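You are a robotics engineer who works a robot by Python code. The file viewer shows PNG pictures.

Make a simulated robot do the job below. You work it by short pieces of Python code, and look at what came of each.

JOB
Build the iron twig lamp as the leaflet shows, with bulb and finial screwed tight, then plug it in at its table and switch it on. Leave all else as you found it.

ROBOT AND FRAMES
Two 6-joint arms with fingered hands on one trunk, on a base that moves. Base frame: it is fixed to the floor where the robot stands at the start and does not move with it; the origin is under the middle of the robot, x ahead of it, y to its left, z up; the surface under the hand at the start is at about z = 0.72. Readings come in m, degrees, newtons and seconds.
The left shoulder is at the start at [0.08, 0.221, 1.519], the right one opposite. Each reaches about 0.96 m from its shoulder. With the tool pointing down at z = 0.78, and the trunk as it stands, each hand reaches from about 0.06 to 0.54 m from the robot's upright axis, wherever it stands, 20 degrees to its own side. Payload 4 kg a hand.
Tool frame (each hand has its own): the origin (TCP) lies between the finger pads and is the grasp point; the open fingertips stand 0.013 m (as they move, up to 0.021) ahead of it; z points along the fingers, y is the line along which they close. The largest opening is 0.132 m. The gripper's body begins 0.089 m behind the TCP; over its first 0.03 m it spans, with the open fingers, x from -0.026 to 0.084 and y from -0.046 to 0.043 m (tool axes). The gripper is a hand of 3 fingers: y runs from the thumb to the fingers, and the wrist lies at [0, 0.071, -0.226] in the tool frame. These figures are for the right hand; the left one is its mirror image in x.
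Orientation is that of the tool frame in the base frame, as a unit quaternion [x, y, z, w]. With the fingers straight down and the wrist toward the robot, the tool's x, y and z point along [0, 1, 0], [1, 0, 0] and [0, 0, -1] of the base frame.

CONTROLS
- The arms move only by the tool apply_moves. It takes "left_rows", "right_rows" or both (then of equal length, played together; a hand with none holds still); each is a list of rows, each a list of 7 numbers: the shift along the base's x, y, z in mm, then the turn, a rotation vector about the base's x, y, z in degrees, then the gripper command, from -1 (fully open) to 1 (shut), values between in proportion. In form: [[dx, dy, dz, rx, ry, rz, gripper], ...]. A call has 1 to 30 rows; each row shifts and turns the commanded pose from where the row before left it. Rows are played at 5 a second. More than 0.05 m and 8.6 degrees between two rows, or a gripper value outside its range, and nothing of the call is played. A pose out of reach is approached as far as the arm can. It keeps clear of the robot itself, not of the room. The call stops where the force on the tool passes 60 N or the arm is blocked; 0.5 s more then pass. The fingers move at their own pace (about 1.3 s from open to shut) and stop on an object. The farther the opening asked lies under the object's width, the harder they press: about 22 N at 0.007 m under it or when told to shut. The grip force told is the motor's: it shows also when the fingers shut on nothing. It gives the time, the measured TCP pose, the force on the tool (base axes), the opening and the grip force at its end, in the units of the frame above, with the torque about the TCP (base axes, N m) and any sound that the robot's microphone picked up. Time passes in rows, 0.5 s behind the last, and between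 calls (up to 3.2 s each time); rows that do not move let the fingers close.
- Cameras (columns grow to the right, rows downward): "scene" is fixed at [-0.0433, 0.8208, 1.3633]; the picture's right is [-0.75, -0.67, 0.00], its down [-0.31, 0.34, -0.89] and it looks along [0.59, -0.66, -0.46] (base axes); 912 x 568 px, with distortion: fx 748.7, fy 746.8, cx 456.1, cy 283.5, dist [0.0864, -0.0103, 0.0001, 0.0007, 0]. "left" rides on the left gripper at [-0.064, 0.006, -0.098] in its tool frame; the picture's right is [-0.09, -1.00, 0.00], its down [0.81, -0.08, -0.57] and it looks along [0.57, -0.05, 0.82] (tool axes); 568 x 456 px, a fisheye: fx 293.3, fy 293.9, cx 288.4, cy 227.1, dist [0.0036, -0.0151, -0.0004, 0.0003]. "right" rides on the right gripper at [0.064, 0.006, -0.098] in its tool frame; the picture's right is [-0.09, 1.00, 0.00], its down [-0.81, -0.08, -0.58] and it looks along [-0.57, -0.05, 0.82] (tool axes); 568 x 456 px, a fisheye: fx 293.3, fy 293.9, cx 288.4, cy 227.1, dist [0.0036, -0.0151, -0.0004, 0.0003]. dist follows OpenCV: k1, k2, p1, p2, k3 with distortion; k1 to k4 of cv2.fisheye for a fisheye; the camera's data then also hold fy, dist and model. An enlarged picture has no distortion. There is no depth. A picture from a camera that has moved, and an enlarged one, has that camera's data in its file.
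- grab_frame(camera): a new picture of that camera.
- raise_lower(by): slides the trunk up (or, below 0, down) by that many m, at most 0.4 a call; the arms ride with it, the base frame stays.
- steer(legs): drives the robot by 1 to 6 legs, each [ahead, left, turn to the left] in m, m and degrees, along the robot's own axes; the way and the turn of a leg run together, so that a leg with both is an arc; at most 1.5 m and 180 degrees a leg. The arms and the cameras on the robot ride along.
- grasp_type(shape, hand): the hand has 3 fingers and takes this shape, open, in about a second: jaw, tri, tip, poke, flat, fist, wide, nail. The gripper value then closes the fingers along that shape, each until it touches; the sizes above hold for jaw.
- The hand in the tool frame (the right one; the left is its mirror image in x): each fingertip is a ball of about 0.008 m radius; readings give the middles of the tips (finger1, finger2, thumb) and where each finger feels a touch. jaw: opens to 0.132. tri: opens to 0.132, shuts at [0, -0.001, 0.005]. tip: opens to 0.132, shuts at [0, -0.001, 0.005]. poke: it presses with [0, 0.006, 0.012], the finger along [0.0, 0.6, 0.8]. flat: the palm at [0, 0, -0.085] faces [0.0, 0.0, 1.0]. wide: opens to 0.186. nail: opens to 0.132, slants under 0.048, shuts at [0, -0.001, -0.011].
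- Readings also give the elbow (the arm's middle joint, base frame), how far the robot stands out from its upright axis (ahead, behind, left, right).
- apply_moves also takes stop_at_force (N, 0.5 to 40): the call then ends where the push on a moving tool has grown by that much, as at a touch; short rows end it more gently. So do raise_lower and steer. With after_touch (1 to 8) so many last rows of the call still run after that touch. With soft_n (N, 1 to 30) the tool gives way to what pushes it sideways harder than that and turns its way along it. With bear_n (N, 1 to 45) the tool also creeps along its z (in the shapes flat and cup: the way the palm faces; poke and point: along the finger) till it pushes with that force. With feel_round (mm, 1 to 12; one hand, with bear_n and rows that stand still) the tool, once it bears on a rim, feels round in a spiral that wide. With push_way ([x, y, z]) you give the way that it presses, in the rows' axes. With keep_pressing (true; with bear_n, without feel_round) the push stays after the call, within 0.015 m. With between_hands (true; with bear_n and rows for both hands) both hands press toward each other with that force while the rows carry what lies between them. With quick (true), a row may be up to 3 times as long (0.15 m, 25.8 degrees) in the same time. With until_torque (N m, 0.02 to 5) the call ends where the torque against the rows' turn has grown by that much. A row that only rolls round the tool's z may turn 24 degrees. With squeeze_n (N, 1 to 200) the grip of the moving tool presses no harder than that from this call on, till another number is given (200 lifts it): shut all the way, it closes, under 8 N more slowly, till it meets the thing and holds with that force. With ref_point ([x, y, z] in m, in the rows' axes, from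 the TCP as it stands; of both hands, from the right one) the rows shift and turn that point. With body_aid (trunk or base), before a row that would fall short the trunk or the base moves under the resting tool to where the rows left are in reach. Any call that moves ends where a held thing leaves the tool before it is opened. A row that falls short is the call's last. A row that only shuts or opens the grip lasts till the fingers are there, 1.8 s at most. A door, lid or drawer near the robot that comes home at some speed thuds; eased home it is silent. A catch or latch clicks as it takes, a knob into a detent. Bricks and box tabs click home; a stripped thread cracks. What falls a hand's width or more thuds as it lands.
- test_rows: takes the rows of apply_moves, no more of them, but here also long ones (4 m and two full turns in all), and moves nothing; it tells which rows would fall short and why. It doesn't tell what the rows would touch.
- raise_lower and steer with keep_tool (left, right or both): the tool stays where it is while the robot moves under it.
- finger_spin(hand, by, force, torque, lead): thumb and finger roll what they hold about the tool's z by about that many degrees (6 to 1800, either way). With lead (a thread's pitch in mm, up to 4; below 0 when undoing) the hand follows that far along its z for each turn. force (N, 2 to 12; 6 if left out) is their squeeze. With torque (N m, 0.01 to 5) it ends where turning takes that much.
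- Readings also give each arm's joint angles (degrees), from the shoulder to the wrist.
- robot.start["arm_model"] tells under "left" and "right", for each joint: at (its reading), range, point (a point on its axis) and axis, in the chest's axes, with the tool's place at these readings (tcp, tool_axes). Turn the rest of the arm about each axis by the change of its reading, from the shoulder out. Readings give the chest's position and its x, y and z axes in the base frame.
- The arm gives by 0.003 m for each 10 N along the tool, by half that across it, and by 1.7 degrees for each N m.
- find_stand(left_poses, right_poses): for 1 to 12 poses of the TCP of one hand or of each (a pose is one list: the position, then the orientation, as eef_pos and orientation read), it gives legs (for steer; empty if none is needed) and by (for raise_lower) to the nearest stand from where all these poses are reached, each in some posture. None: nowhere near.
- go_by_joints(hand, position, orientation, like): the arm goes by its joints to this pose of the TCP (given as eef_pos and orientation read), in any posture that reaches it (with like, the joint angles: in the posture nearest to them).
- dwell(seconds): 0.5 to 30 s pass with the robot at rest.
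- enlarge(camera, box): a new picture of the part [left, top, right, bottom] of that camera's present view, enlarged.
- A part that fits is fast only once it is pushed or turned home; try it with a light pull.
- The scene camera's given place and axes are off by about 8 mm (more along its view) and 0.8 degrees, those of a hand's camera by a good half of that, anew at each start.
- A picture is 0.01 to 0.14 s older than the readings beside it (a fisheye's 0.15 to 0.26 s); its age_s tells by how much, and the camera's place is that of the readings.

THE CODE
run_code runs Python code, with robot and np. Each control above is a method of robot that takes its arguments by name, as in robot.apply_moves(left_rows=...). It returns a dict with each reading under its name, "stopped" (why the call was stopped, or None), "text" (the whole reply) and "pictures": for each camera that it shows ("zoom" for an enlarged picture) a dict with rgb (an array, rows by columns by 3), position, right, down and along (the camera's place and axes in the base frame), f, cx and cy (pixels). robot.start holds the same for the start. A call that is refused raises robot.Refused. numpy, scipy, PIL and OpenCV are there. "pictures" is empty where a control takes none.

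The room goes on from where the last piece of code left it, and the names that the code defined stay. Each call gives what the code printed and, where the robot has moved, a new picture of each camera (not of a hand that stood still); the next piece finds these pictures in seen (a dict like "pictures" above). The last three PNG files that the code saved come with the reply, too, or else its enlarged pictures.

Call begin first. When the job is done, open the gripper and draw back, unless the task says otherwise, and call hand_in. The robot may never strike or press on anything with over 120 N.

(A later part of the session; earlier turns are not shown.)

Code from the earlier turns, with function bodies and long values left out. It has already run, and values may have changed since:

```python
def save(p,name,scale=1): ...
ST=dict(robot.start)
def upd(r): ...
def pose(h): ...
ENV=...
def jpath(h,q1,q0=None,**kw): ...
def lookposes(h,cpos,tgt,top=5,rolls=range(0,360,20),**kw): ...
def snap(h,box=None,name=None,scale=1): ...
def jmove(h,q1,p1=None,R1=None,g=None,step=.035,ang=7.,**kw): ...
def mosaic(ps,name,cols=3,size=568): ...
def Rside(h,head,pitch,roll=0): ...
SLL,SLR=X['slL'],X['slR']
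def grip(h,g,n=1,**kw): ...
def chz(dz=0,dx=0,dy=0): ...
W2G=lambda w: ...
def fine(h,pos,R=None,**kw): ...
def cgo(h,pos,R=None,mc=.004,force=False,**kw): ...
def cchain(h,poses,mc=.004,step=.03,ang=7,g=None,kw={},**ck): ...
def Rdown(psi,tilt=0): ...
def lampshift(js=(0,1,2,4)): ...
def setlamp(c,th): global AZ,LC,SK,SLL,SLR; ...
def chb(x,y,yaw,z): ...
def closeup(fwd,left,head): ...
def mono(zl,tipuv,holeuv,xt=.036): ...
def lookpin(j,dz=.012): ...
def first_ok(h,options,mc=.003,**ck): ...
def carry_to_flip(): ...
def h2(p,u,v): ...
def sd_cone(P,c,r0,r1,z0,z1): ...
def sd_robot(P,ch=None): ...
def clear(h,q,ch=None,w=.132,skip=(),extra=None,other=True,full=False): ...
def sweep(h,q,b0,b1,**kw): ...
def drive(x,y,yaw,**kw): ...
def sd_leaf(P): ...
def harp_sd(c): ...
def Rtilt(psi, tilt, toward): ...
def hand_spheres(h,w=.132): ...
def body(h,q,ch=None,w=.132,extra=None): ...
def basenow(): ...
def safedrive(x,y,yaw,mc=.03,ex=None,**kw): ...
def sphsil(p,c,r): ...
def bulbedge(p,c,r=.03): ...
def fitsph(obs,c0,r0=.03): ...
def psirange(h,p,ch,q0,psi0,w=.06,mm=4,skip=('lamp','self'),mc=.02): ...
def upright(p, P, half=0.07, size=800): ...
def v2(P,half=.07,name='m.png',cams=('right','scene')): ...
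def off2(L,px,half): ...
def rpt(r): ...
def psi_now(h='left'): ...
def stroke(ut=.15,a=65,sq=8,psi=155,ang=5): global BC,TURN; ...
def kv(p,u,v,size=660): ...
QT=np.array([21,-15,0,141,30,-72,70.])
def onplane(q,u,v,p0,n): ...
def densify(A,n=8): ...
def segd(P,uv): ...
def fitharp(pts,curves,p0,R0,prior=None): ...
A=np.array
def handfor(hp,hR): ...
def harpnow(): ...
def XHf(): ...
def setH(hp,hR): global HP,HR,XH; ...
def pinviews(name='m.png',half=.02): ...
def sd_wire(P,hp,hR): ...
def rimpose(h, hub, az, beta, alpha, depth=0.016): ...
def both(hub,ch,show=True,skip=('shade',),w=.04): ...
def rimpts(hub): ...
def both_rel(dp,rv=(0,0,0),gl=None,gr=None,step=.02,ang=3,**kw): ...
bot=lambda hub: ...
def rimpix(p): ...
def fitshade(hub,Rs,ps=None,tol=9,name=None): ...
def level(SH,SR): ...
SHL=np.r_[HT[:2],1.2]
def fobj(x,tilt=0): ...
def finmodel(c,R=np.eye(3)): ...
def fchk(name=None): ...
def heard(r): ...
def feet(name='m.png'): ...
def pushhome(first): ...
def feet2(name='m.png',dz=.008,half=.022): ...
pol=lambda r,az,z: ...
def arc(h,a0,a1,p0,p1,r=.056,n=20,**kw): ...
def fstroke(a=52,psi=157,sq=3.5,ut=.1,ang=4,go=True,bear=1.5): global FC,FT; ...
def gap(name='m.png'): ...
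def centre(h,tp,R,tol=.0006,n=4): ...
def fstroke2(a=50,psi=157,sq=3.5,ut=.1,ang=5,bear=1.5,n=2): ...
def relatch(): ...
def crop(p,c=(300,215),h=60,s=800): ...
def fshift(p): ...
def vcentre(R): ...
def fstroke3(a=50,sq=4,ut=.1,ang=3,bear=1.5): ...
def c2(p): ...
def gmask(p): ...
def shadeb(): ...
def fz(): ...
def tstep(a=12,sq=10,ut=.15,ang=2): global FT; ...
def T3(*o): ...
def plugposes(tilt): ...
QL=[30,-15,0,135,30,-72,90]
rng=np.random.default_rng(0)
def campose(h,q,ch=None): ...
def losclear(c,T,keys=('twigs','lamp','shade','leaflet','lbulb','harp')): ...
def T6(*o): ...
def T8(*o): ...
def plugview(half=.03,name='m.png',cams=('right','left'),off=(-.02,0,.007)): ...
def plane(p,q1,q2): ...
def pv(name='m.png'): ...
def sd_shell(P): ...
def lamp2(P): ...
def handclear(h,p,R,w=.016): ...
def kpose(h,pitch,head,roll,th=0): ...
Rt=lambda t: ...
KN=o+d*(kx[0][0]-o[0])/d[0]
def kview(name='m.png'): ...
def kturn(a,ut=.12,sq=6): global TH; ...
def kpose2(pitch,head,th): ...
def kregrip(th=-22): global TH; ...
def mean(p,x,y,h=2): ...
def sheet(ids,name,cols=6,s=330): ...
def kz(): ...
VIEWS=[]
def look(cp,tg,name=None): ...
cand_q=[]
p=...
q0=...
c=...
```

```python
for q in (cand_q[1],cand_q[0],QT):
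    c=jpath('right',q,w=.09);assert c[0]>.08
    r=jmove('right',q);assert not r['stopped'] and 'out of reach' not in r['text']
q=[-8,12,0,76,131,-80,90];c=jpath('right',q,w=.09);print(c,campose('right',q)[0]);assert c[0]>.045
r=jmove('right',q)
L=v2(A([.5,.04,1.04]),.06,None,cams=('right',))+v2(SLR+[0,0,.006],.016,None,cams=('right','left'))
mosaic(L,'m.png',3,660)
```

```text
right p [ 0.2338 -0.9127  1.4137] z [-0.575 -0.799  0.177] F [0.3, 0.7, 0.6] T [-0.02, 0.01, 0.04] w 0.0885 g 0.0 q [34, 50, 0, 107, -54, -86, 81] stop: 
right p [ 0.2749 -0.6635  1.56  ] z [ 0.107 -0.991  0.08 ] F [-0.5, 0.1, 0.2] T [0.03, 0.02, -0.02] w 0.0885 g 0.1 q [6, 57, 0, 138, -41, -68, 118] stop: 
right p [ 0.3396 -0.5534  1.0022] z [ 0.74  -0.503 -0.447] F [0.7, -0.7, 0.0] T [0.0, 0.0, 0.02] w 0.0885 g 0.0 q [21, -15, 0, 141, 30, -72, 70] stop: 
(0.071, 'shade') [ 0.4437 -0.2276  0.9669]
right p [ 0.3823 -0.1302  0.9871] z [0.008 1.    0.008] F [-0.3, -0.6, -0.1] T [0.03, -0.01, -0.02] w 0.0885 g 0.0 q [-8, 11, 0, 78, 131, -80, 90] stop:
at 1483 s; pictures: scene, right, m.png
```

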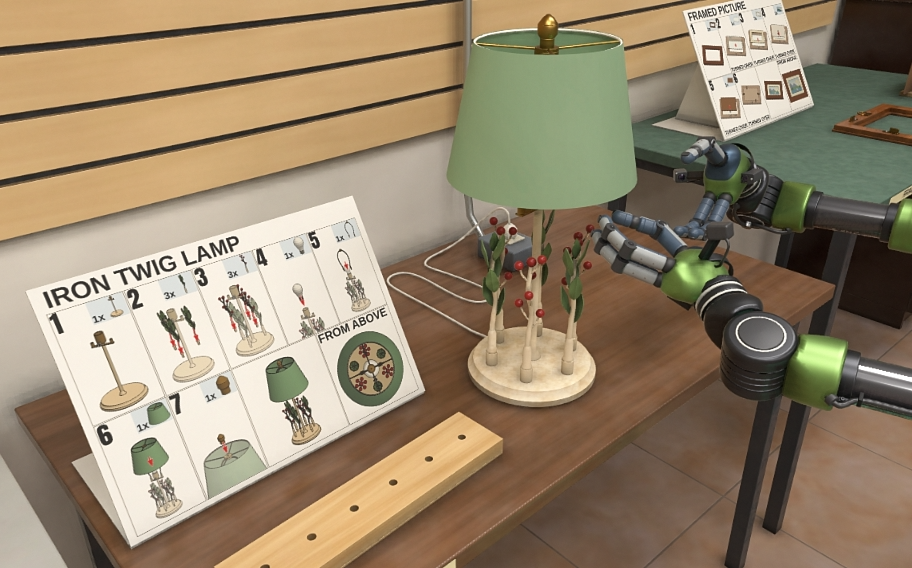

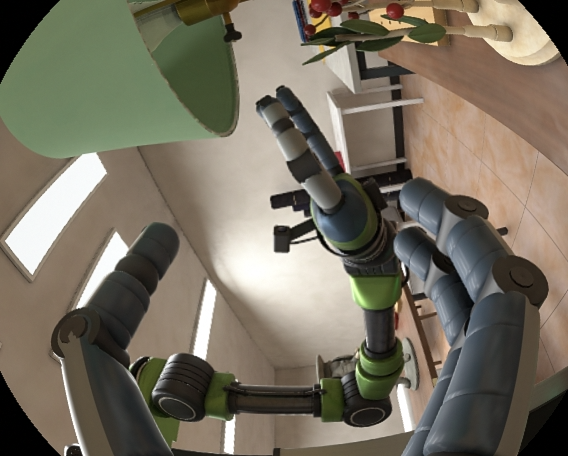

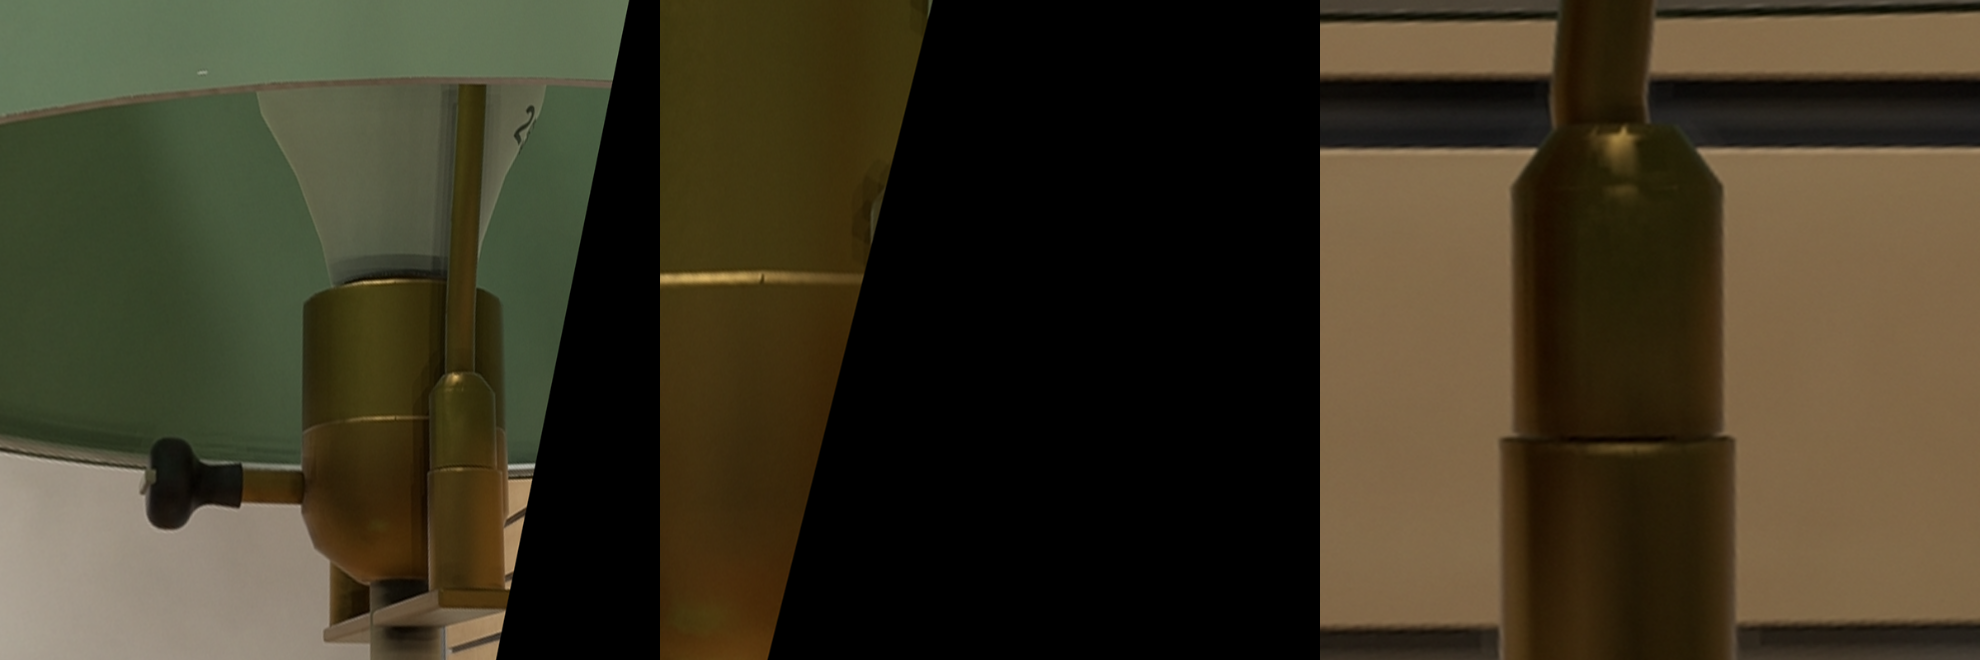

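```python
KN2=KN+[0,-.0003,-.0012]
pm,Rm=kpose2(20,5,0)
r=cchain('left',[(pm+[-.032,0,-.007],Rm)],mc=.008,step=.006,ang=4,w=.028,kw=dict(stop_at_force=3))
def bulbv():
    a=snap('right');return mean(a,165,22,1),mean(a,200,70)
def kstroke(th0,a,sq=8):
    H=kregrip(th0)
    r=kturn(a/2,sq=sq);H+=heard(r)
    if not r['stopped']:r=kturn(a/2,sq=sq);H+=heard(r)
    r=grip('left',W2G(.026),1);H+=heard(r)
    pm,Rm=kpose2(20,5,0);r=fine('left',pm+[-.003,0,-.002],Rm,ang=4,step=.003,stop_at_force=3,quiet=True);H+=heard(r)
    print('H',H,bulbv());return v2(KN,.02,None,cams=('left',))[0]
L=[kstroke(21,-44),kstroke(21,-44)]
mosaic(L+v2(A([.5,.04,1.04]),.06,None,cams=('right',)),'m.png',3,600)
```

```text
check [((0.019, 'shade'), [12.0, -12.0, 0.0, 105.0, 108.0, -49.0, -23.0])]
left p [0.4338 0.037  1.0034] z [0.936 0.082 0.342] F [0.0, 0.3, 0.4] T [-0.01, -0.01, 0.0] w 0.0297 g 0.1 q [13, -13, 0, 106, 108, -50, -22] stop: 
e [-0.4 -0.4  0. ] [ 0.4  0.4 -0. ]
left p [0.4669 0.0353 1.0081] z [ 0.944 -0.014  0.328] F [0.8, -1.5, 0.6] T [0.02, 0.01, 0.01] w 0.0054 g 7.3 q [14, -8, 0, 107, 85, -51, -19] stop: 
    > left_touch: [[-0.0054, 0.0091, 0.0044], [0.0076, 0.0075, 0.0054], [0.0009, -0.0033, 0.0052]]
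left p [0.4667 0.0343 1.0086] z [0.945 0.109 0.308] F [-0.2, -2.8, 0.5] T [0.02, 0.01, 0.0] w 0.0055 g 8.2 q [10, -9, 0, 105, 105, -45, -18] stop: 
    > left_touch: [[-0.0067, 0.0084, 0.0037], [0.0064, 0.0079, 0.0046], [-0.0001, -0.0041, 0.0048]]
turned [-22.1   0.1  -0.1] TH -1.1 {'shade': 0.0214, 'twigs': 0.0187, 'lamp': 0.0129}
left p [0.4676 0.0353 1.0105] z [0.945 0.217 0.243] F [1.1, -2.2, 0.7] T [-0.04, 0.03, 0.02] w 0.0055 g 8.2 q [5, -10, 0, 104, 129, -38, -22] stop: 
    > left_touch: [[-0.0067, 0.0086, 0.0047], [0.0074, 0.0084, 0.0048], [0.0004, -0.0039, 0.005]]
turned [-22.1   0.1   0. ] TH -23.1 {'shade': 0.0116, 'twigs': 0.0032, 'lamp': 0.0116}
H [] (array([107., 112.,  85.]), array([70., 84., 52.]))
e [1.4 0.3 0.4] [ 2.  -0.3  1.6]
left p [0.4692 0.0375 1.0097] z [ 0.945 -0.018  0.328] F [2.8, -1.9, -0.3] T [-0.01, -0.04, 0.02] w 0.0061 g 7.3 q [14, -8, 0, 107, 84, -52, -18] stop: 
    > left_touch: [[-0.0057, 0.0069, 0.0049], [0.0057, 0.0079, 0.002], [-0.0003, -0.0037, 0.0036]]
left p [0.4693 0.0351 1.011 ] z [0.945 0.105 0.31 ] F [1.2, -1.3, -0.3] T [0.03, -0.01, -0.02] w 0.0057 g 7.7 q [10, -9, 0, 104, 104, -45, -18] stop: 
    > left_touch: [[-0.0059, 0.0078, 0.0042], [0.0071, 0.0092, 0.0022], [0.0001, -0.0043, 0.0018]]
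turned [-21.4   0.1   0.1] TH -0.4 {'shade': 0.0191, 'twigs': 0.0213, 'lamp': 0.0105}
left p [0.4693 0.036  1.0127] z [0.946 0.217 0.242] F [1.2, -0.4, 3.6] T [0.02, 0.01, 0.01] w 0.0057 g 7.6 q [5, -9, 0, 103, 129, -38, -21] stop: 
    > left_touch: [[-0.0067, 0.0078, 0.0037], [0.0069, 0.0083, 0.0019], [-0.0004, -0.0029, 0.0018]]
    > heard: click
turned [-22.4   0.3   0.2] TH -22.7 {'shade': 0.0107, 'twigs': 0.0047, 'lamp': 0.01}
H ['heard: click'] (array([ 96., 101.,  76.]), array([62., 75., 46.]))
at 1515 s; pictures: scene, left, m.png
```

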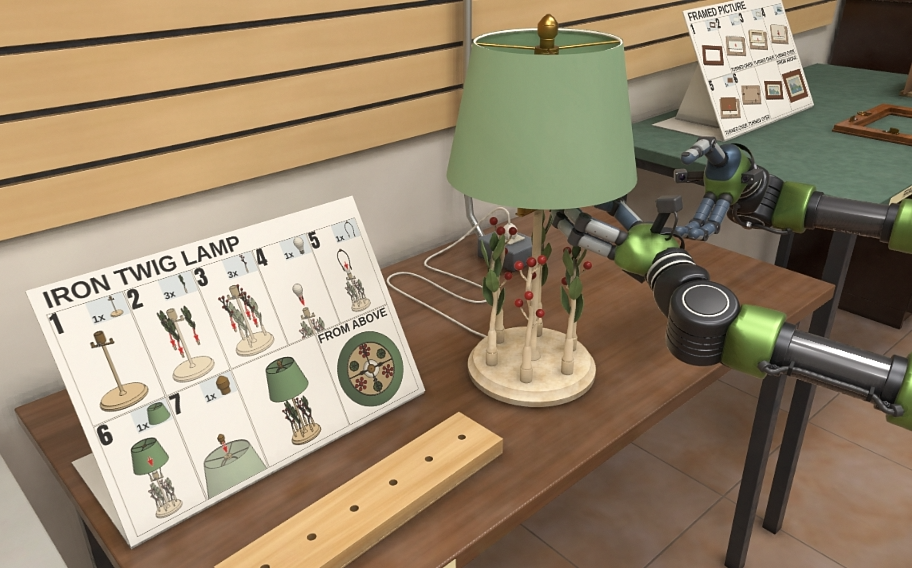

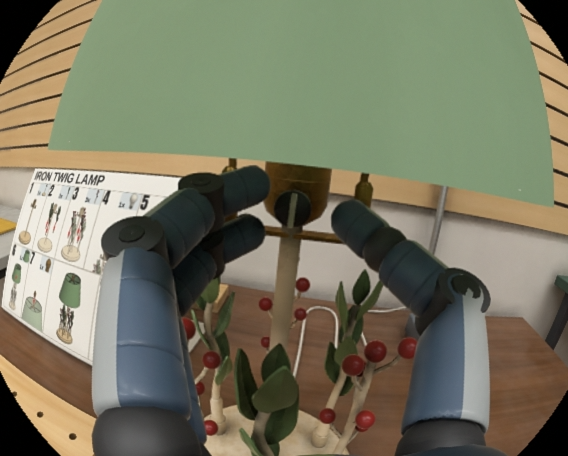

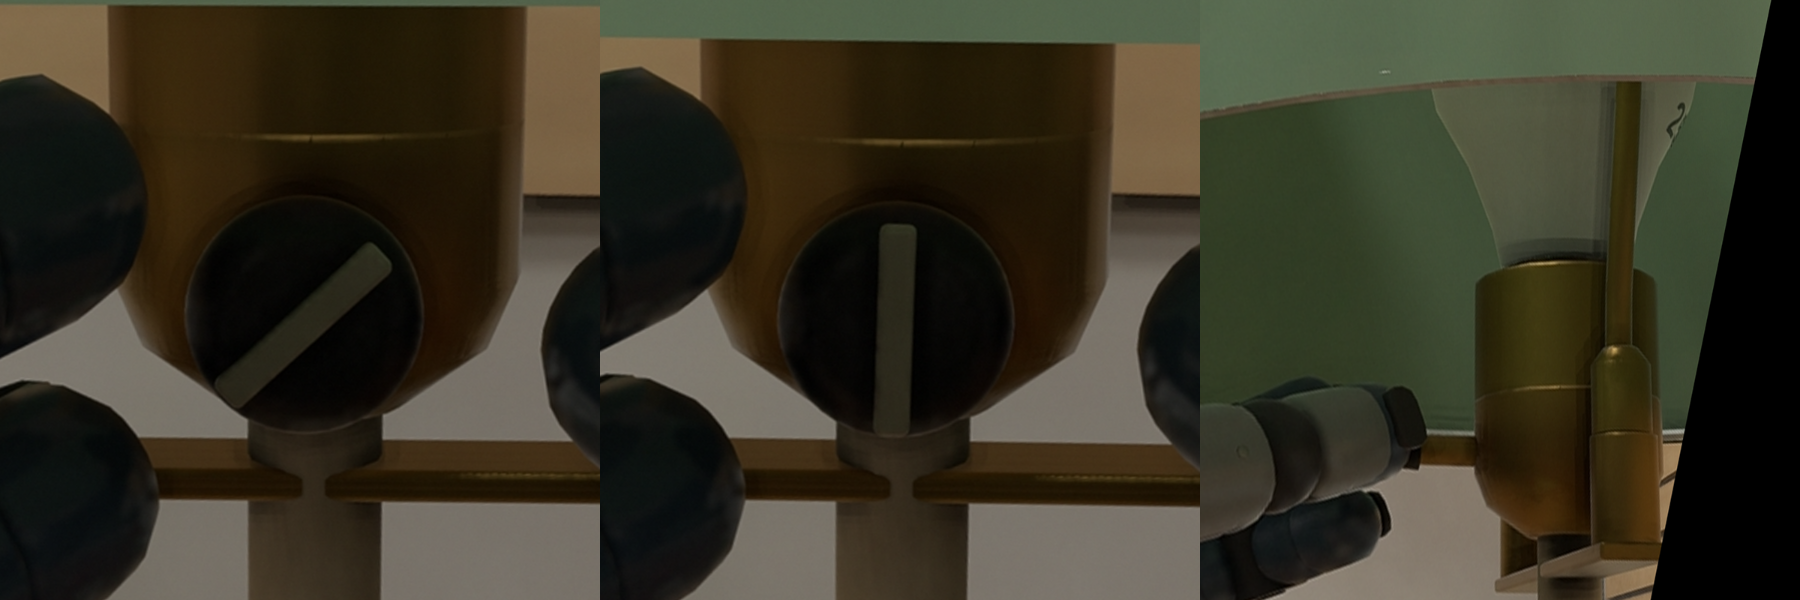

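```python
L=[kstroke(14,-28)]
mosaic(L+v2(A([.5,.04,1.04]),.06,None,cams=('right',)),'m.png',2,600)
```

```text
e [ 0.1 -0.2  0.2] [-0.1  0.2 -0.2]
left p [0.4662 0.0367 1.0082] z [0.942 0.017 0.334] F [0.7, -0.9, 1.0] T [0.03, -0.03, -0.02] w 0.006 g 6.0 q [14, -8, 0, 106, 91, -50, -18] stop: 
    > left_touch: [[-0.0066, 0.0065, 0.0058], [0.0075, 0.0077, 0.0036], [0.0012, -0.0056, 0.0037]]
left p [0.4678 0.0365 1.0106] z [0.944 0.093 0.316] F [1.0, -1.2, 1.8] T [0.04, -0.01, -0.05] w 0.0056 g 6.5 q [11, -9, 0, 104, 104, -46, -18] stop: 
    > left_touch: [[-0.006, 0.006, 0.0047], [0.0065, 0.0079, 0.0032], [0.0019, -0.0047, 0.0039]]
turned [-13.8   0.3  -0.1] TH 0.2 {'shade': 0.0196, 'twigs': 0.0219, 'lamp': 0.0121}
left p [0.4665 0.0373 1.0123] z [0.944 0.167 0.286] F [2.1, -0.8, 2.2] T [0.07, -0.02, -0.03] w 0.005 g 8.1 q [8, -9, 0, 103, 119, -42, -20] stop: 
    > left_touch: [[-0.0055, 0.005, 0.0047], [0.0069, 0.0094, 0.0031], [0.0015, -0.004, 0.0041]]
turned [-13.8  -0.1   0. ] TH -13.6 {'shade': 0.0191, 'twigs': 0.0132, 'lamp': 0.013}
H [] (array([104., 109.,  84.]), array([68., 81., 51.]))
at 1526 s; pictures: scene, m.png
```

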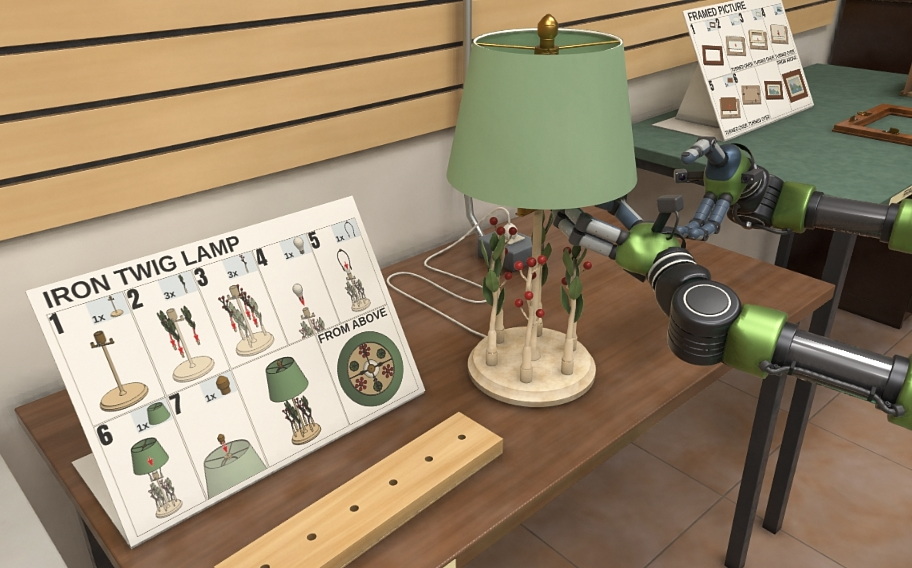

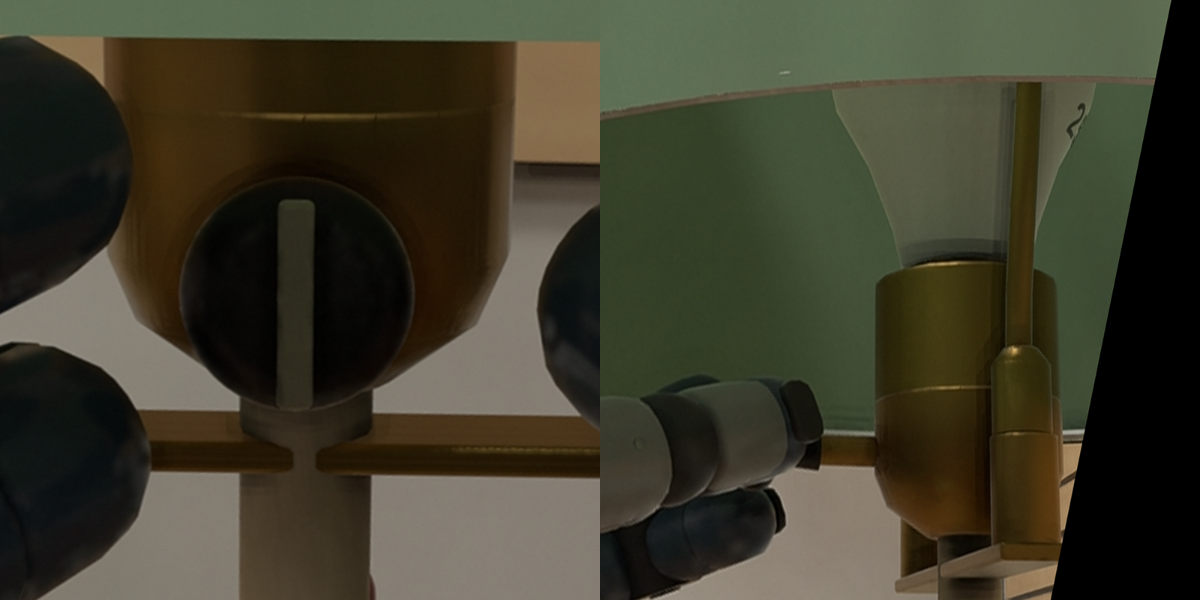

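```python
L=[kstroke(-23,46),kstroke(-23,46)]
mosaic(L+v2(A([.5,.04,1.04]),.06,None,cams=('right',)),'m.png',3,600)
```

```text
e [ 0.5  0.2 -0.4] [-0.5 -0.2  0.4]
left p [0.4652 0.0364 1.0115] z [0.945 0.216 0.244] F [0.6, -2.1, 0.4] T [0.01, 0.0, -0.01] w 0.0052 g 6.9 q [5, -10, 0, 104, 129, -38, -21] stop: 
    > left_touch: [[-0.0059, 0.0076, 0.0045], [0.006, 0.0098, 0.0054], [0.0007, -0.0046, 0.0047]]
left p [0.4669 0.0344 1.0097] z [0.947 0.101 0.306] F [1.3, -1.0, -0.4] T [0.0, 0.0, 0.0] w 0.0047 g 5.8 q [10, -9, 0, 105, 104, -45, -17] stop: 
    > left_touch: [[-0.005, 0.0077, 0.0058], [0.0071, 0.0087, 0.0043], [0.0003, -0.0037, 0.0051]]
turned [22.8  0.1 -0.3] TH -0.2 {'shade': 0.02, 'twigs': 0.0206, 'lamp': 0.0127}
left p [0.4674 0.0375 1.0091] z [ 0.944 -0.033  0.329] F [0.9, -1.4, -0.4] T [-0.03, 0.01, -0.05] w 0.0044 g 5.7 q [15, -8, 0, 108, 83, -52, -19] stop: 
    > left_touch: [[-0.0056, 0.0071, 0.0054], [0.0073, 0.0078, 0.0038], [0.0003, -0.0039, 0.0051]]
turned [22.8 -0.6 -0.3] TH 22.6 {'shade': 0.0074, 'twigs': 0.0165, 'lamp': 0.0135}
H [] (array([104., 109.,  83.]), array([67., 81., 50.]))
e [ 1.1  0.3 -0.1] [-1.1 -0.3  0.1]
left p [0.4653 0.0361 1.0103] z [0.947 0.211 0.243] F [0.5, 0.6, 0.1] T [0.0, 0.0, -0.02] w 0.0052 g 7.4 q [5, -10, 0, 103, 128, -38, -21] stop: 
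    > left_touch: [[-0.0074, 0.0071, 0.0047], [0.0059, 0.0065, 0.005], [-0.0008, -0.0056, 0.0046]]
left p [0.466  0.0374 1.0089] z [0.947 0.097 0.306] F [1.1, 1.0, -0.4] T [0.01, 0.0, -0.03] w 0.0058 g 8.1 q [11, -9, 0, 105, 104, -46, -17] stop: 
    > left_touch: [[-0.0065, 0.0072, 0.0042], [0.0062, 0.006, 0.004], [-0.0002, -0.005, 0.0044]]
turned [22.8 -0.1 -0.2] TH -0.2 {'shade': 0.0197, 'twigs': 0.0208, 'lamp': 0.0142}
left p [0.4653 0.0373 1.0079] z [ 0.946 -0.035  0.322] F [0.2, 1.4, -0.8] T [-0.02, 0.0, -0.04] w 0.0061 g 6.8 q [15, -8, 0, 108, 83, -53, -18] stop: 
    > left_touch: [[-0.0075, 0.0069, 0.0042], [0.0057, 0.0068, 0.0042], [0.0011, -0.0044, 0.0053]]
turned [23.2 -0.2 -0.2] TH 23.0 {'shade': 0.0073, 'twigs': 0.0162, 'lamp': 0.0155}
H ['heard: click'] (array([106., 111.,  84.]), array([68., 82., 50.]))
at 1553 s; pictures: scene, m.png
```

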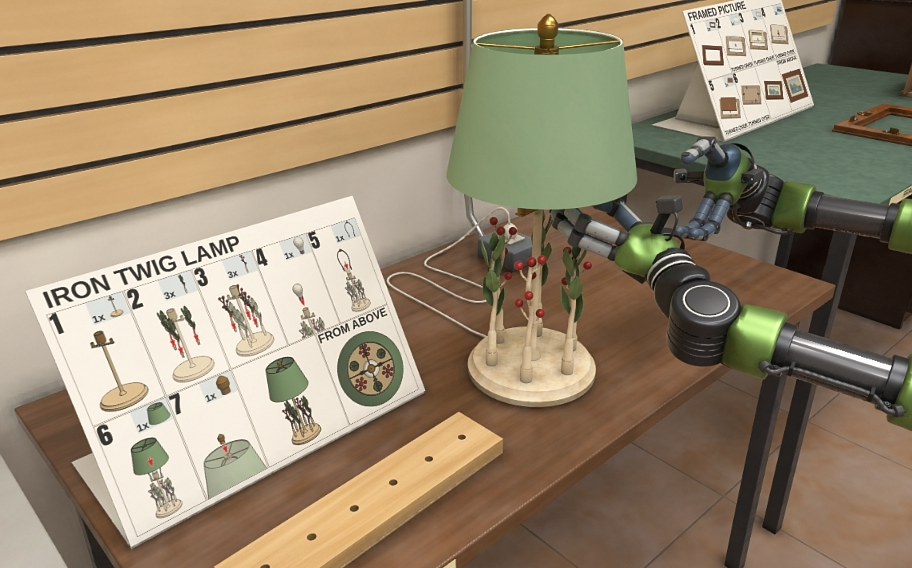

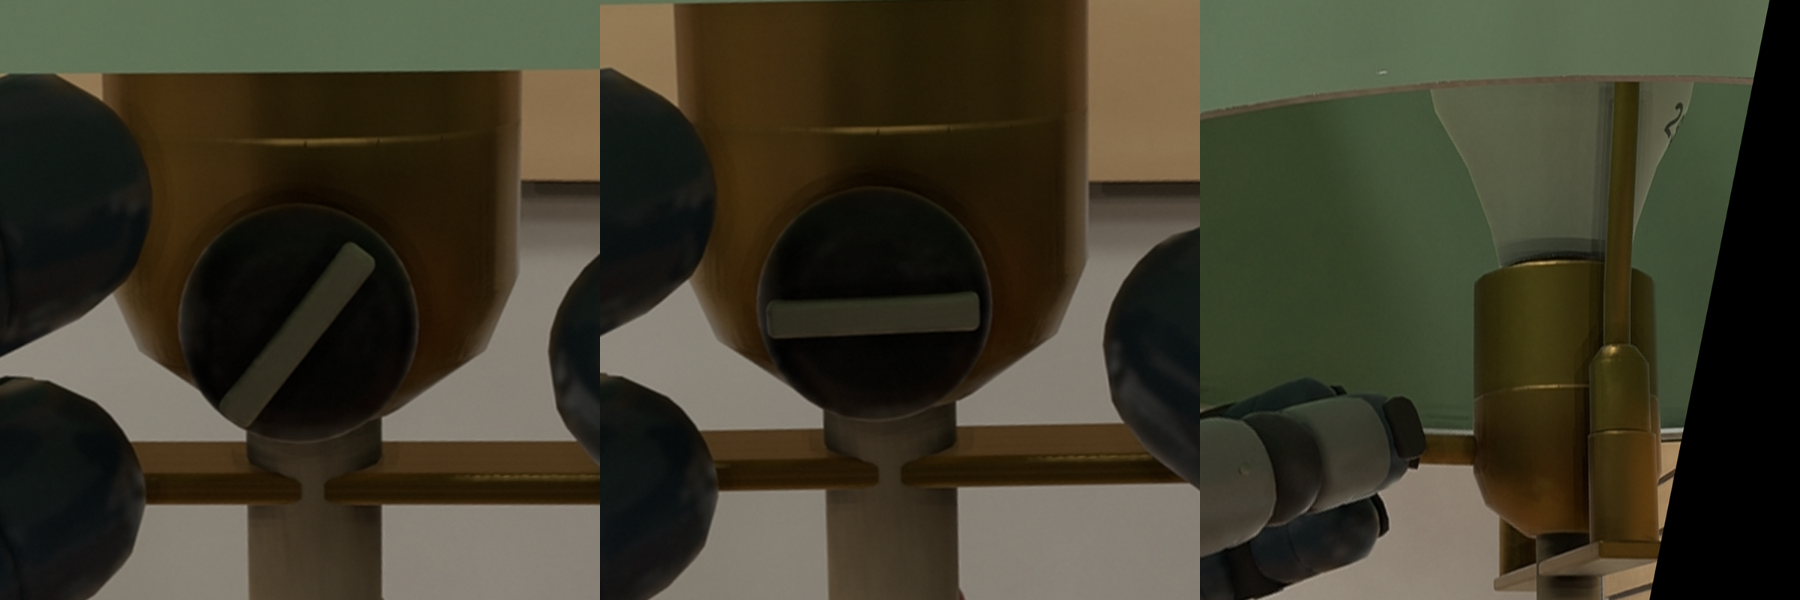

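```python
pm,Rm=kpose2(20,5,0)
R0_=Rside('left',0,15.5,-18)
r=cchain('left',[(pm+[-.032,0,-.007],Rm),(A([.395,.038,.992]),Rm)],mc=.002,step=.006,ang=4,w=.028,kw=dict(stop_at_force=3));assert not r['stopped']
c=jpath('right',QT,w=.09);print(c);assert c[0]>.05
r=jmove('right',QT)
for q in ([17,-21,0,120,89,-53,11],[21,-20,0,126,76,-60,36],QL):
    c=jpath('left',q,w=.028);print(c);assert c[0]>.015
    r=jmove('left',q,step=.015,ang=5);assert not r['stopped'] and 'out of reach' not in r['text']
```

```text
check [((0.005, 'lamp'), [12.0, -12.0, 0.0, 105.0, 108.0, -49.0, -23.0]), ((0.019, 'shade'), [14.0, -18.0, 0.0, 108.0, 109.0, -52.0, -26.0])]
left p [0.3941 0.0391 0.9939] z [0.936 0.08  0.343] F [-0.4, -0.3, -0.6] T [0.0, 0.04, -0.04] w 0.0257 g 0.1 q [15, -19, 0, 109, 110, -52, -25] stop: 
(0.077, 'shade')
right p [ 0.3397 -0.5548  1.0046] z [ 0.742 -0.504 -0.443] F [0.2, -1.2, -0.1] T [0.0, 0.0, -0.01] w 0.0885 g 0.0 q [21, -15, 0, 142, 30, -72, 70] stop: 
(0.017, 'shade')
left p [0.3878 0.0384 0.9855] z [0.998 0.048 0.035] F [-0.3, -0.9, -0.9] T [0.04, -0.03, 0.02] w 0.0257 g 0.1 q [17, -22, 0, 120, 90, -53, 10] stop: 
(0.029, 'shade')
left p [0.3778 0.0546 0.9757] z [ 0.975  0.042 -0.218] F [-0.4, 0.4, 0.4] T [-0.03, -0.03, 0.03] w 0.0257 g 0.0 q [22, -21, 0, 127, 76, -61, 36] stop: 
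(0.036, 'twigs')
left p [0.3071 0.2142 0.9279] z [ 0.507  0.5   -0.702] F [0.2, 1.7, -0.7] T [0.01, 0.02, 0.01] w 0.0257 g 0.1 q [31, -16, 0, 136, 31, -72, 90] stop:
at 1568 s; pictures: scene, right, left
```

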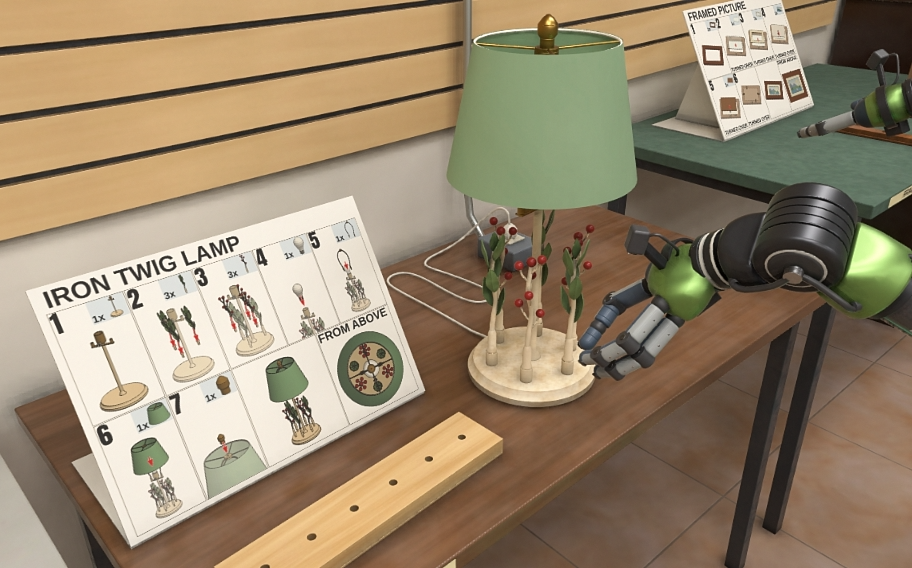

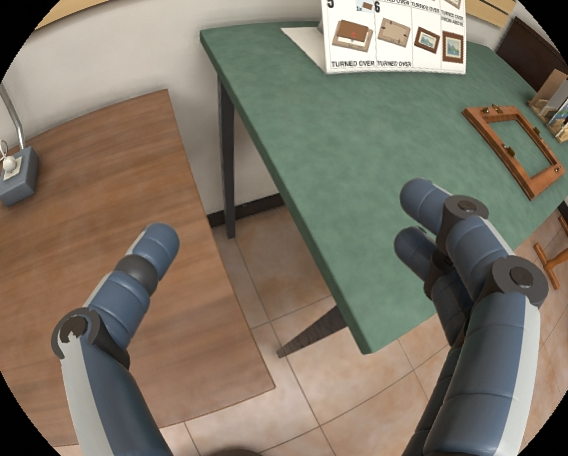

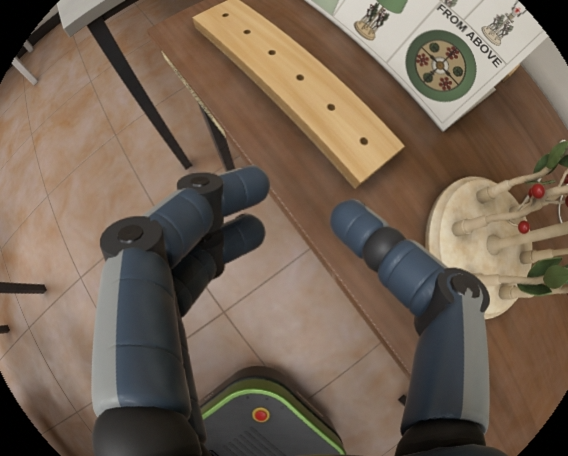

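```python
o=lookposes('left',[.33,.30,1.0],[.66,.36,.80],top=4,w=.03)
k=[k for k in o if k['path'][0]>.03 and k['q'][5]<0][0];r=jmove('left',k['q'],k['p'],k['R'])
a=snap('left',None,'l.png',2)
```

```text
280 [0.43  0.322 0.941] [ 25.  -4.   0. 103.  17.   7. 132.] (0.098, 'shade') 40 78 (0.098, 'shade')
320 [0.431 0.321 0.943] [ 39.  -3.   0.  95. 111. -44.  10.] (0.116, 'shade') 52 80 (0.062, 'shade')
340 [0.432 0.319 0.943] [ 45.   1.   0.  91. 100. -63.   5.] (0.127, 'shade') 52 85 (0.082, 'twigs')
0 [0.432 0.318 0.943] [ 50.   6.   0.  87.  89. -79.  -3.] (0.144, 'twigs') 36 93 (0.097, 'twigs')
left p [0.4313 0.319  0.9433] z [ 0.847  0.53  -0.047] F [0.6, -0.1, 0.0] T [-0.01, 0.03, 0.0] w 0.0257 g 0.1 q [39, -4, 0, 96, 110, -44, 11] stop:
at 1572 s; pictures: scene, left, l.png
```

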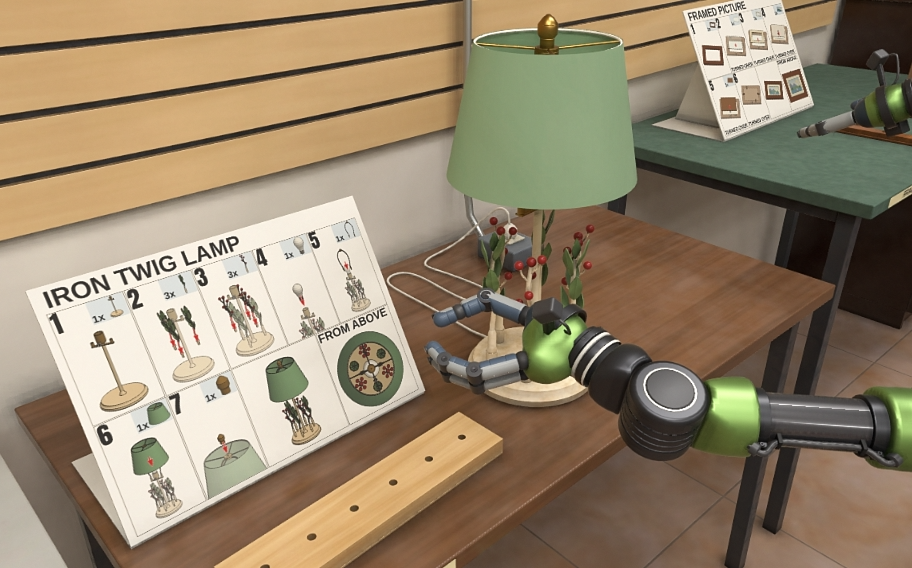

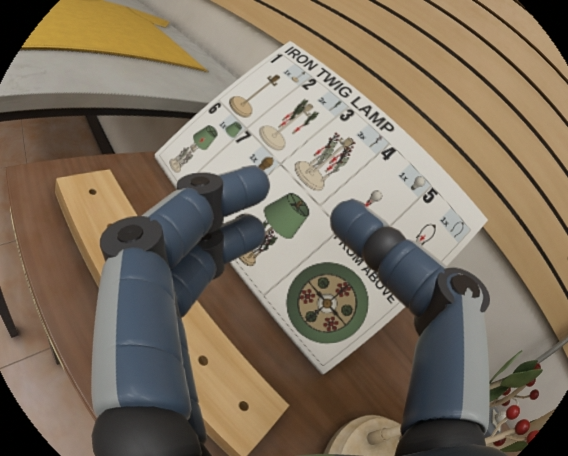

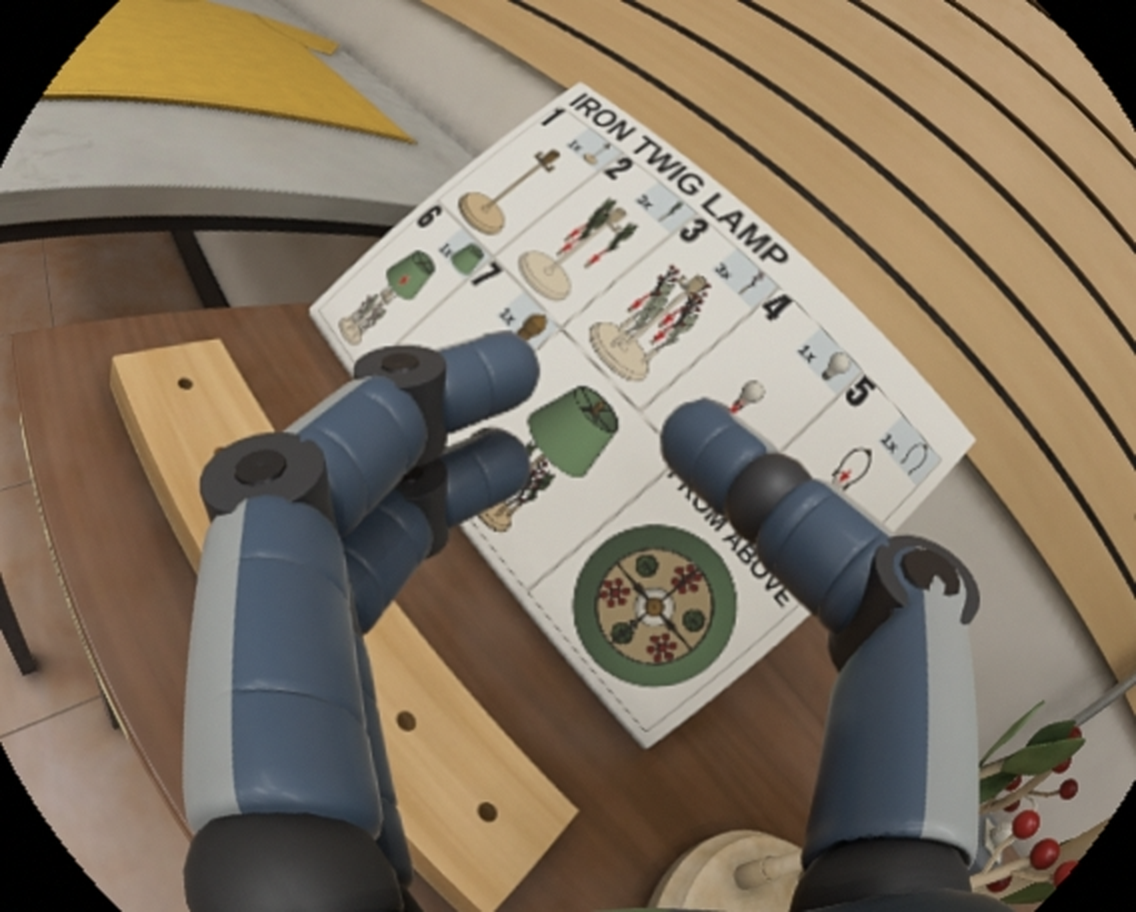

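```python
z1=snap('left',[280,255,376,351])
z2=snap('scene',[285,235,385,335]);z3=snap('scene',[130,425,200,525])
mosaic([z1],'a.png',1,1000);save(z2,'b.png',1.6);save(z3,'c.png',1.6)
```

```text
at 1572 s; pictures: a.png, b.png, c.png
```

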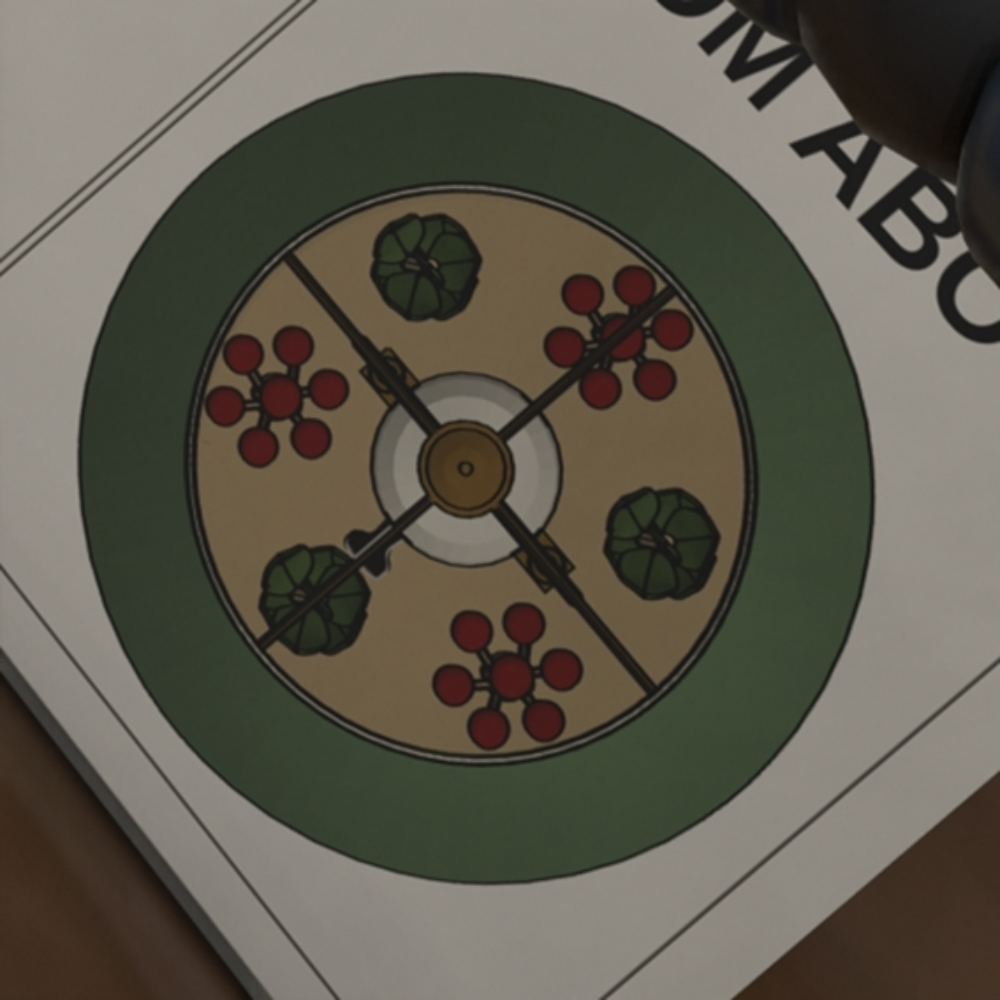

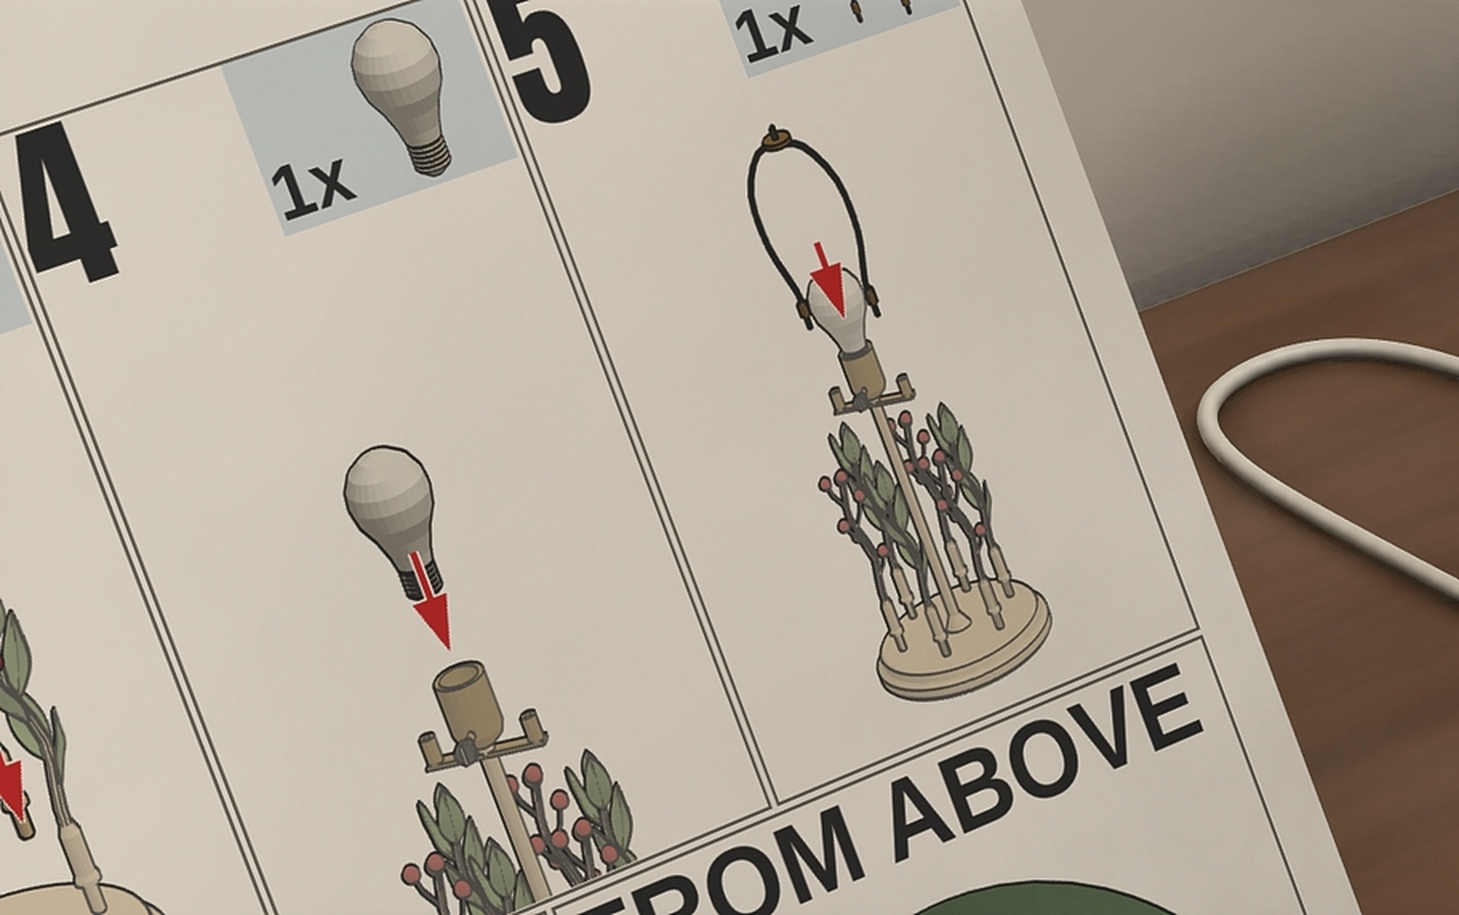

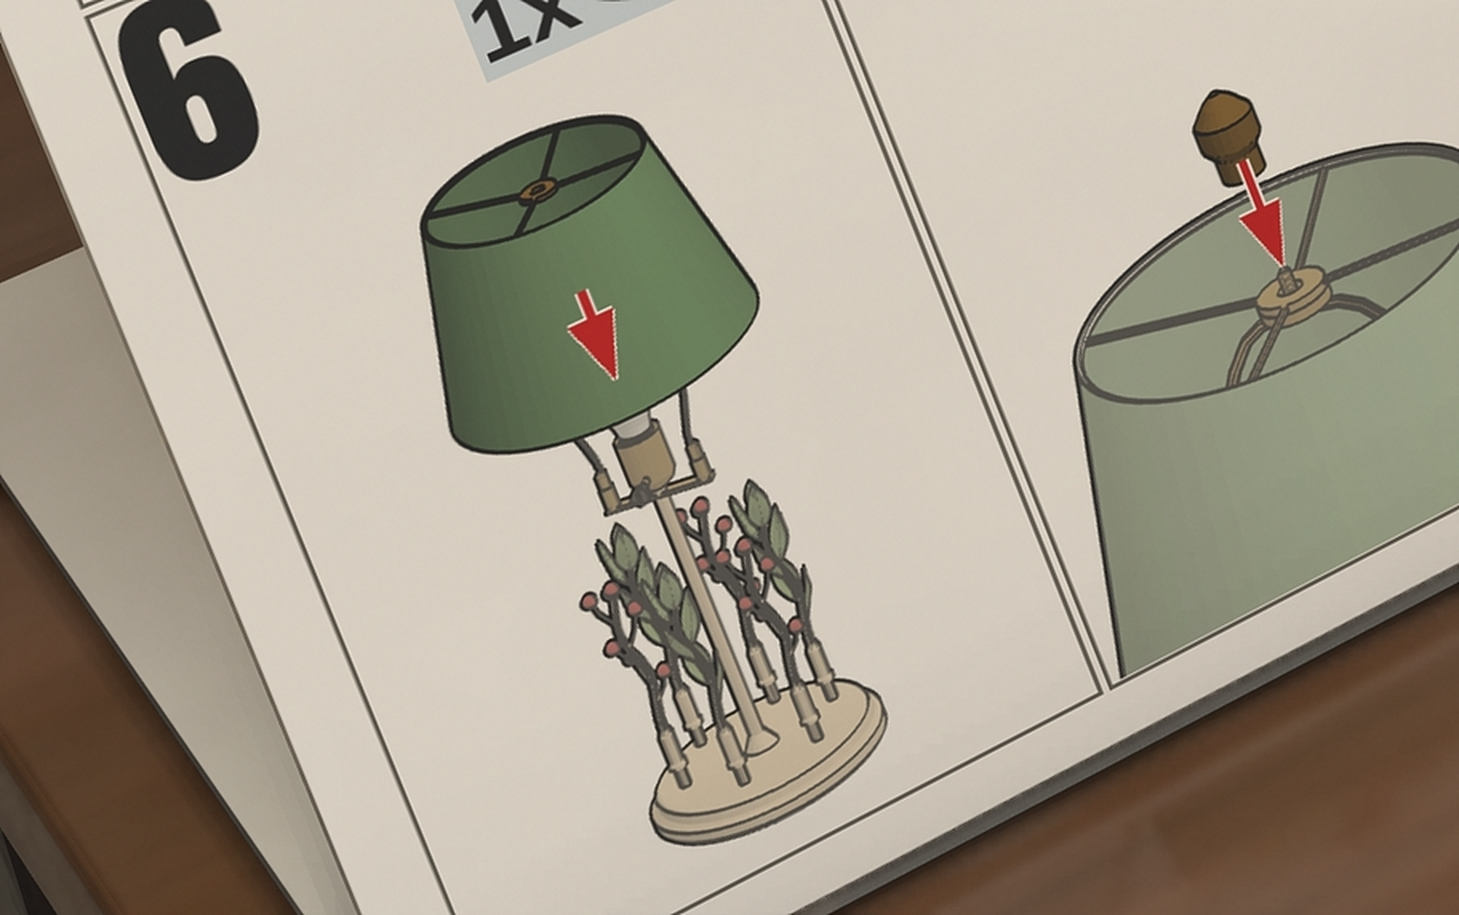

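```python
c=jpath('left',QL,w=.03);print(c);assert c[0]>.03
r=jmove('left',QL)
dz=1.578-ST['chest position'][2]
for h in('left','right'):
    c=min(clear(h,ST[h+'_joint angles'],ch=chz(dz*t),w=ST[h+'_width'],other=False) for t in np.linspace(0,1,10));print(h,c);assert c[0]>.04
r=upd(robot.raise_lower(by=float(dz)));rpt(r)
r=safedrive(-.136,-.13,0);print(heard(r))
ENV['shade']=lambda P:sd_cone(P,SHL,.127,.09,1.034,1.203)
qm=[20,18,0,125,28,-105,150];c=jpath('left',qm,w=.03);print(c);assert c[0]>.04
r=jmove('left',qm)
r=cchain('left',[(A([.42,.08,1.28]),Rdown(140)),(A([.47,.005,1.27]),Rdown(130))],mc=.015,step=.02,w=.03)
a=snap('left',None,'l.png',2)
```

```text
(0.062, 'shade')
left p [0.3067 0.2159 0.926 ] z [ 0.504  0.502 -0.703] F [0.9, 0.8, -0.6] T [0.0, 0.04, -0.01] w 0.0257 g 0.1 q [31, -16, 0, 136, 31, -72, 89] stop: 
left (0.092, 'shade')
right (0.128, 'table2')
left (0.132, 'shade')
right (0.287, 'table2')
drive None [-0.1354, -0.1336, -0.1] [-0.133, -0.1343, 1.577]
[]
(0.097, 'shade')
left p [0.3919 0.198  1.2623] z [ 0.097  0.038 -0.995] F [-0.3, 0.6, 0.3] T [-0.04, 0.01, 0.0] w 0.0257 g 0.0 q [20, 17, 0, 126, 28, -105, 150] stop: 
  check [((0.06, 'shade'), [5.0, 25.0, 0.0, 119.0, 29.0, -110.0, 154.0]), ((0.054, 'shade'), [-4.0, 30.0, 0.0, 107.0, 29.0, -105.0, 149.0])]
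left p [0.4697 0.0043 1.2695] z [-0.009  0.001 -1.   ] F [-0.1, 0.1, 0.2] T [-0.02, 0.01, 0.01] w 0.0257 g 0.1 q [-4, 30, 0, 108, 29, -106, 150] stop:
at 1586 s; pictures: scene, right, left, l.png
```

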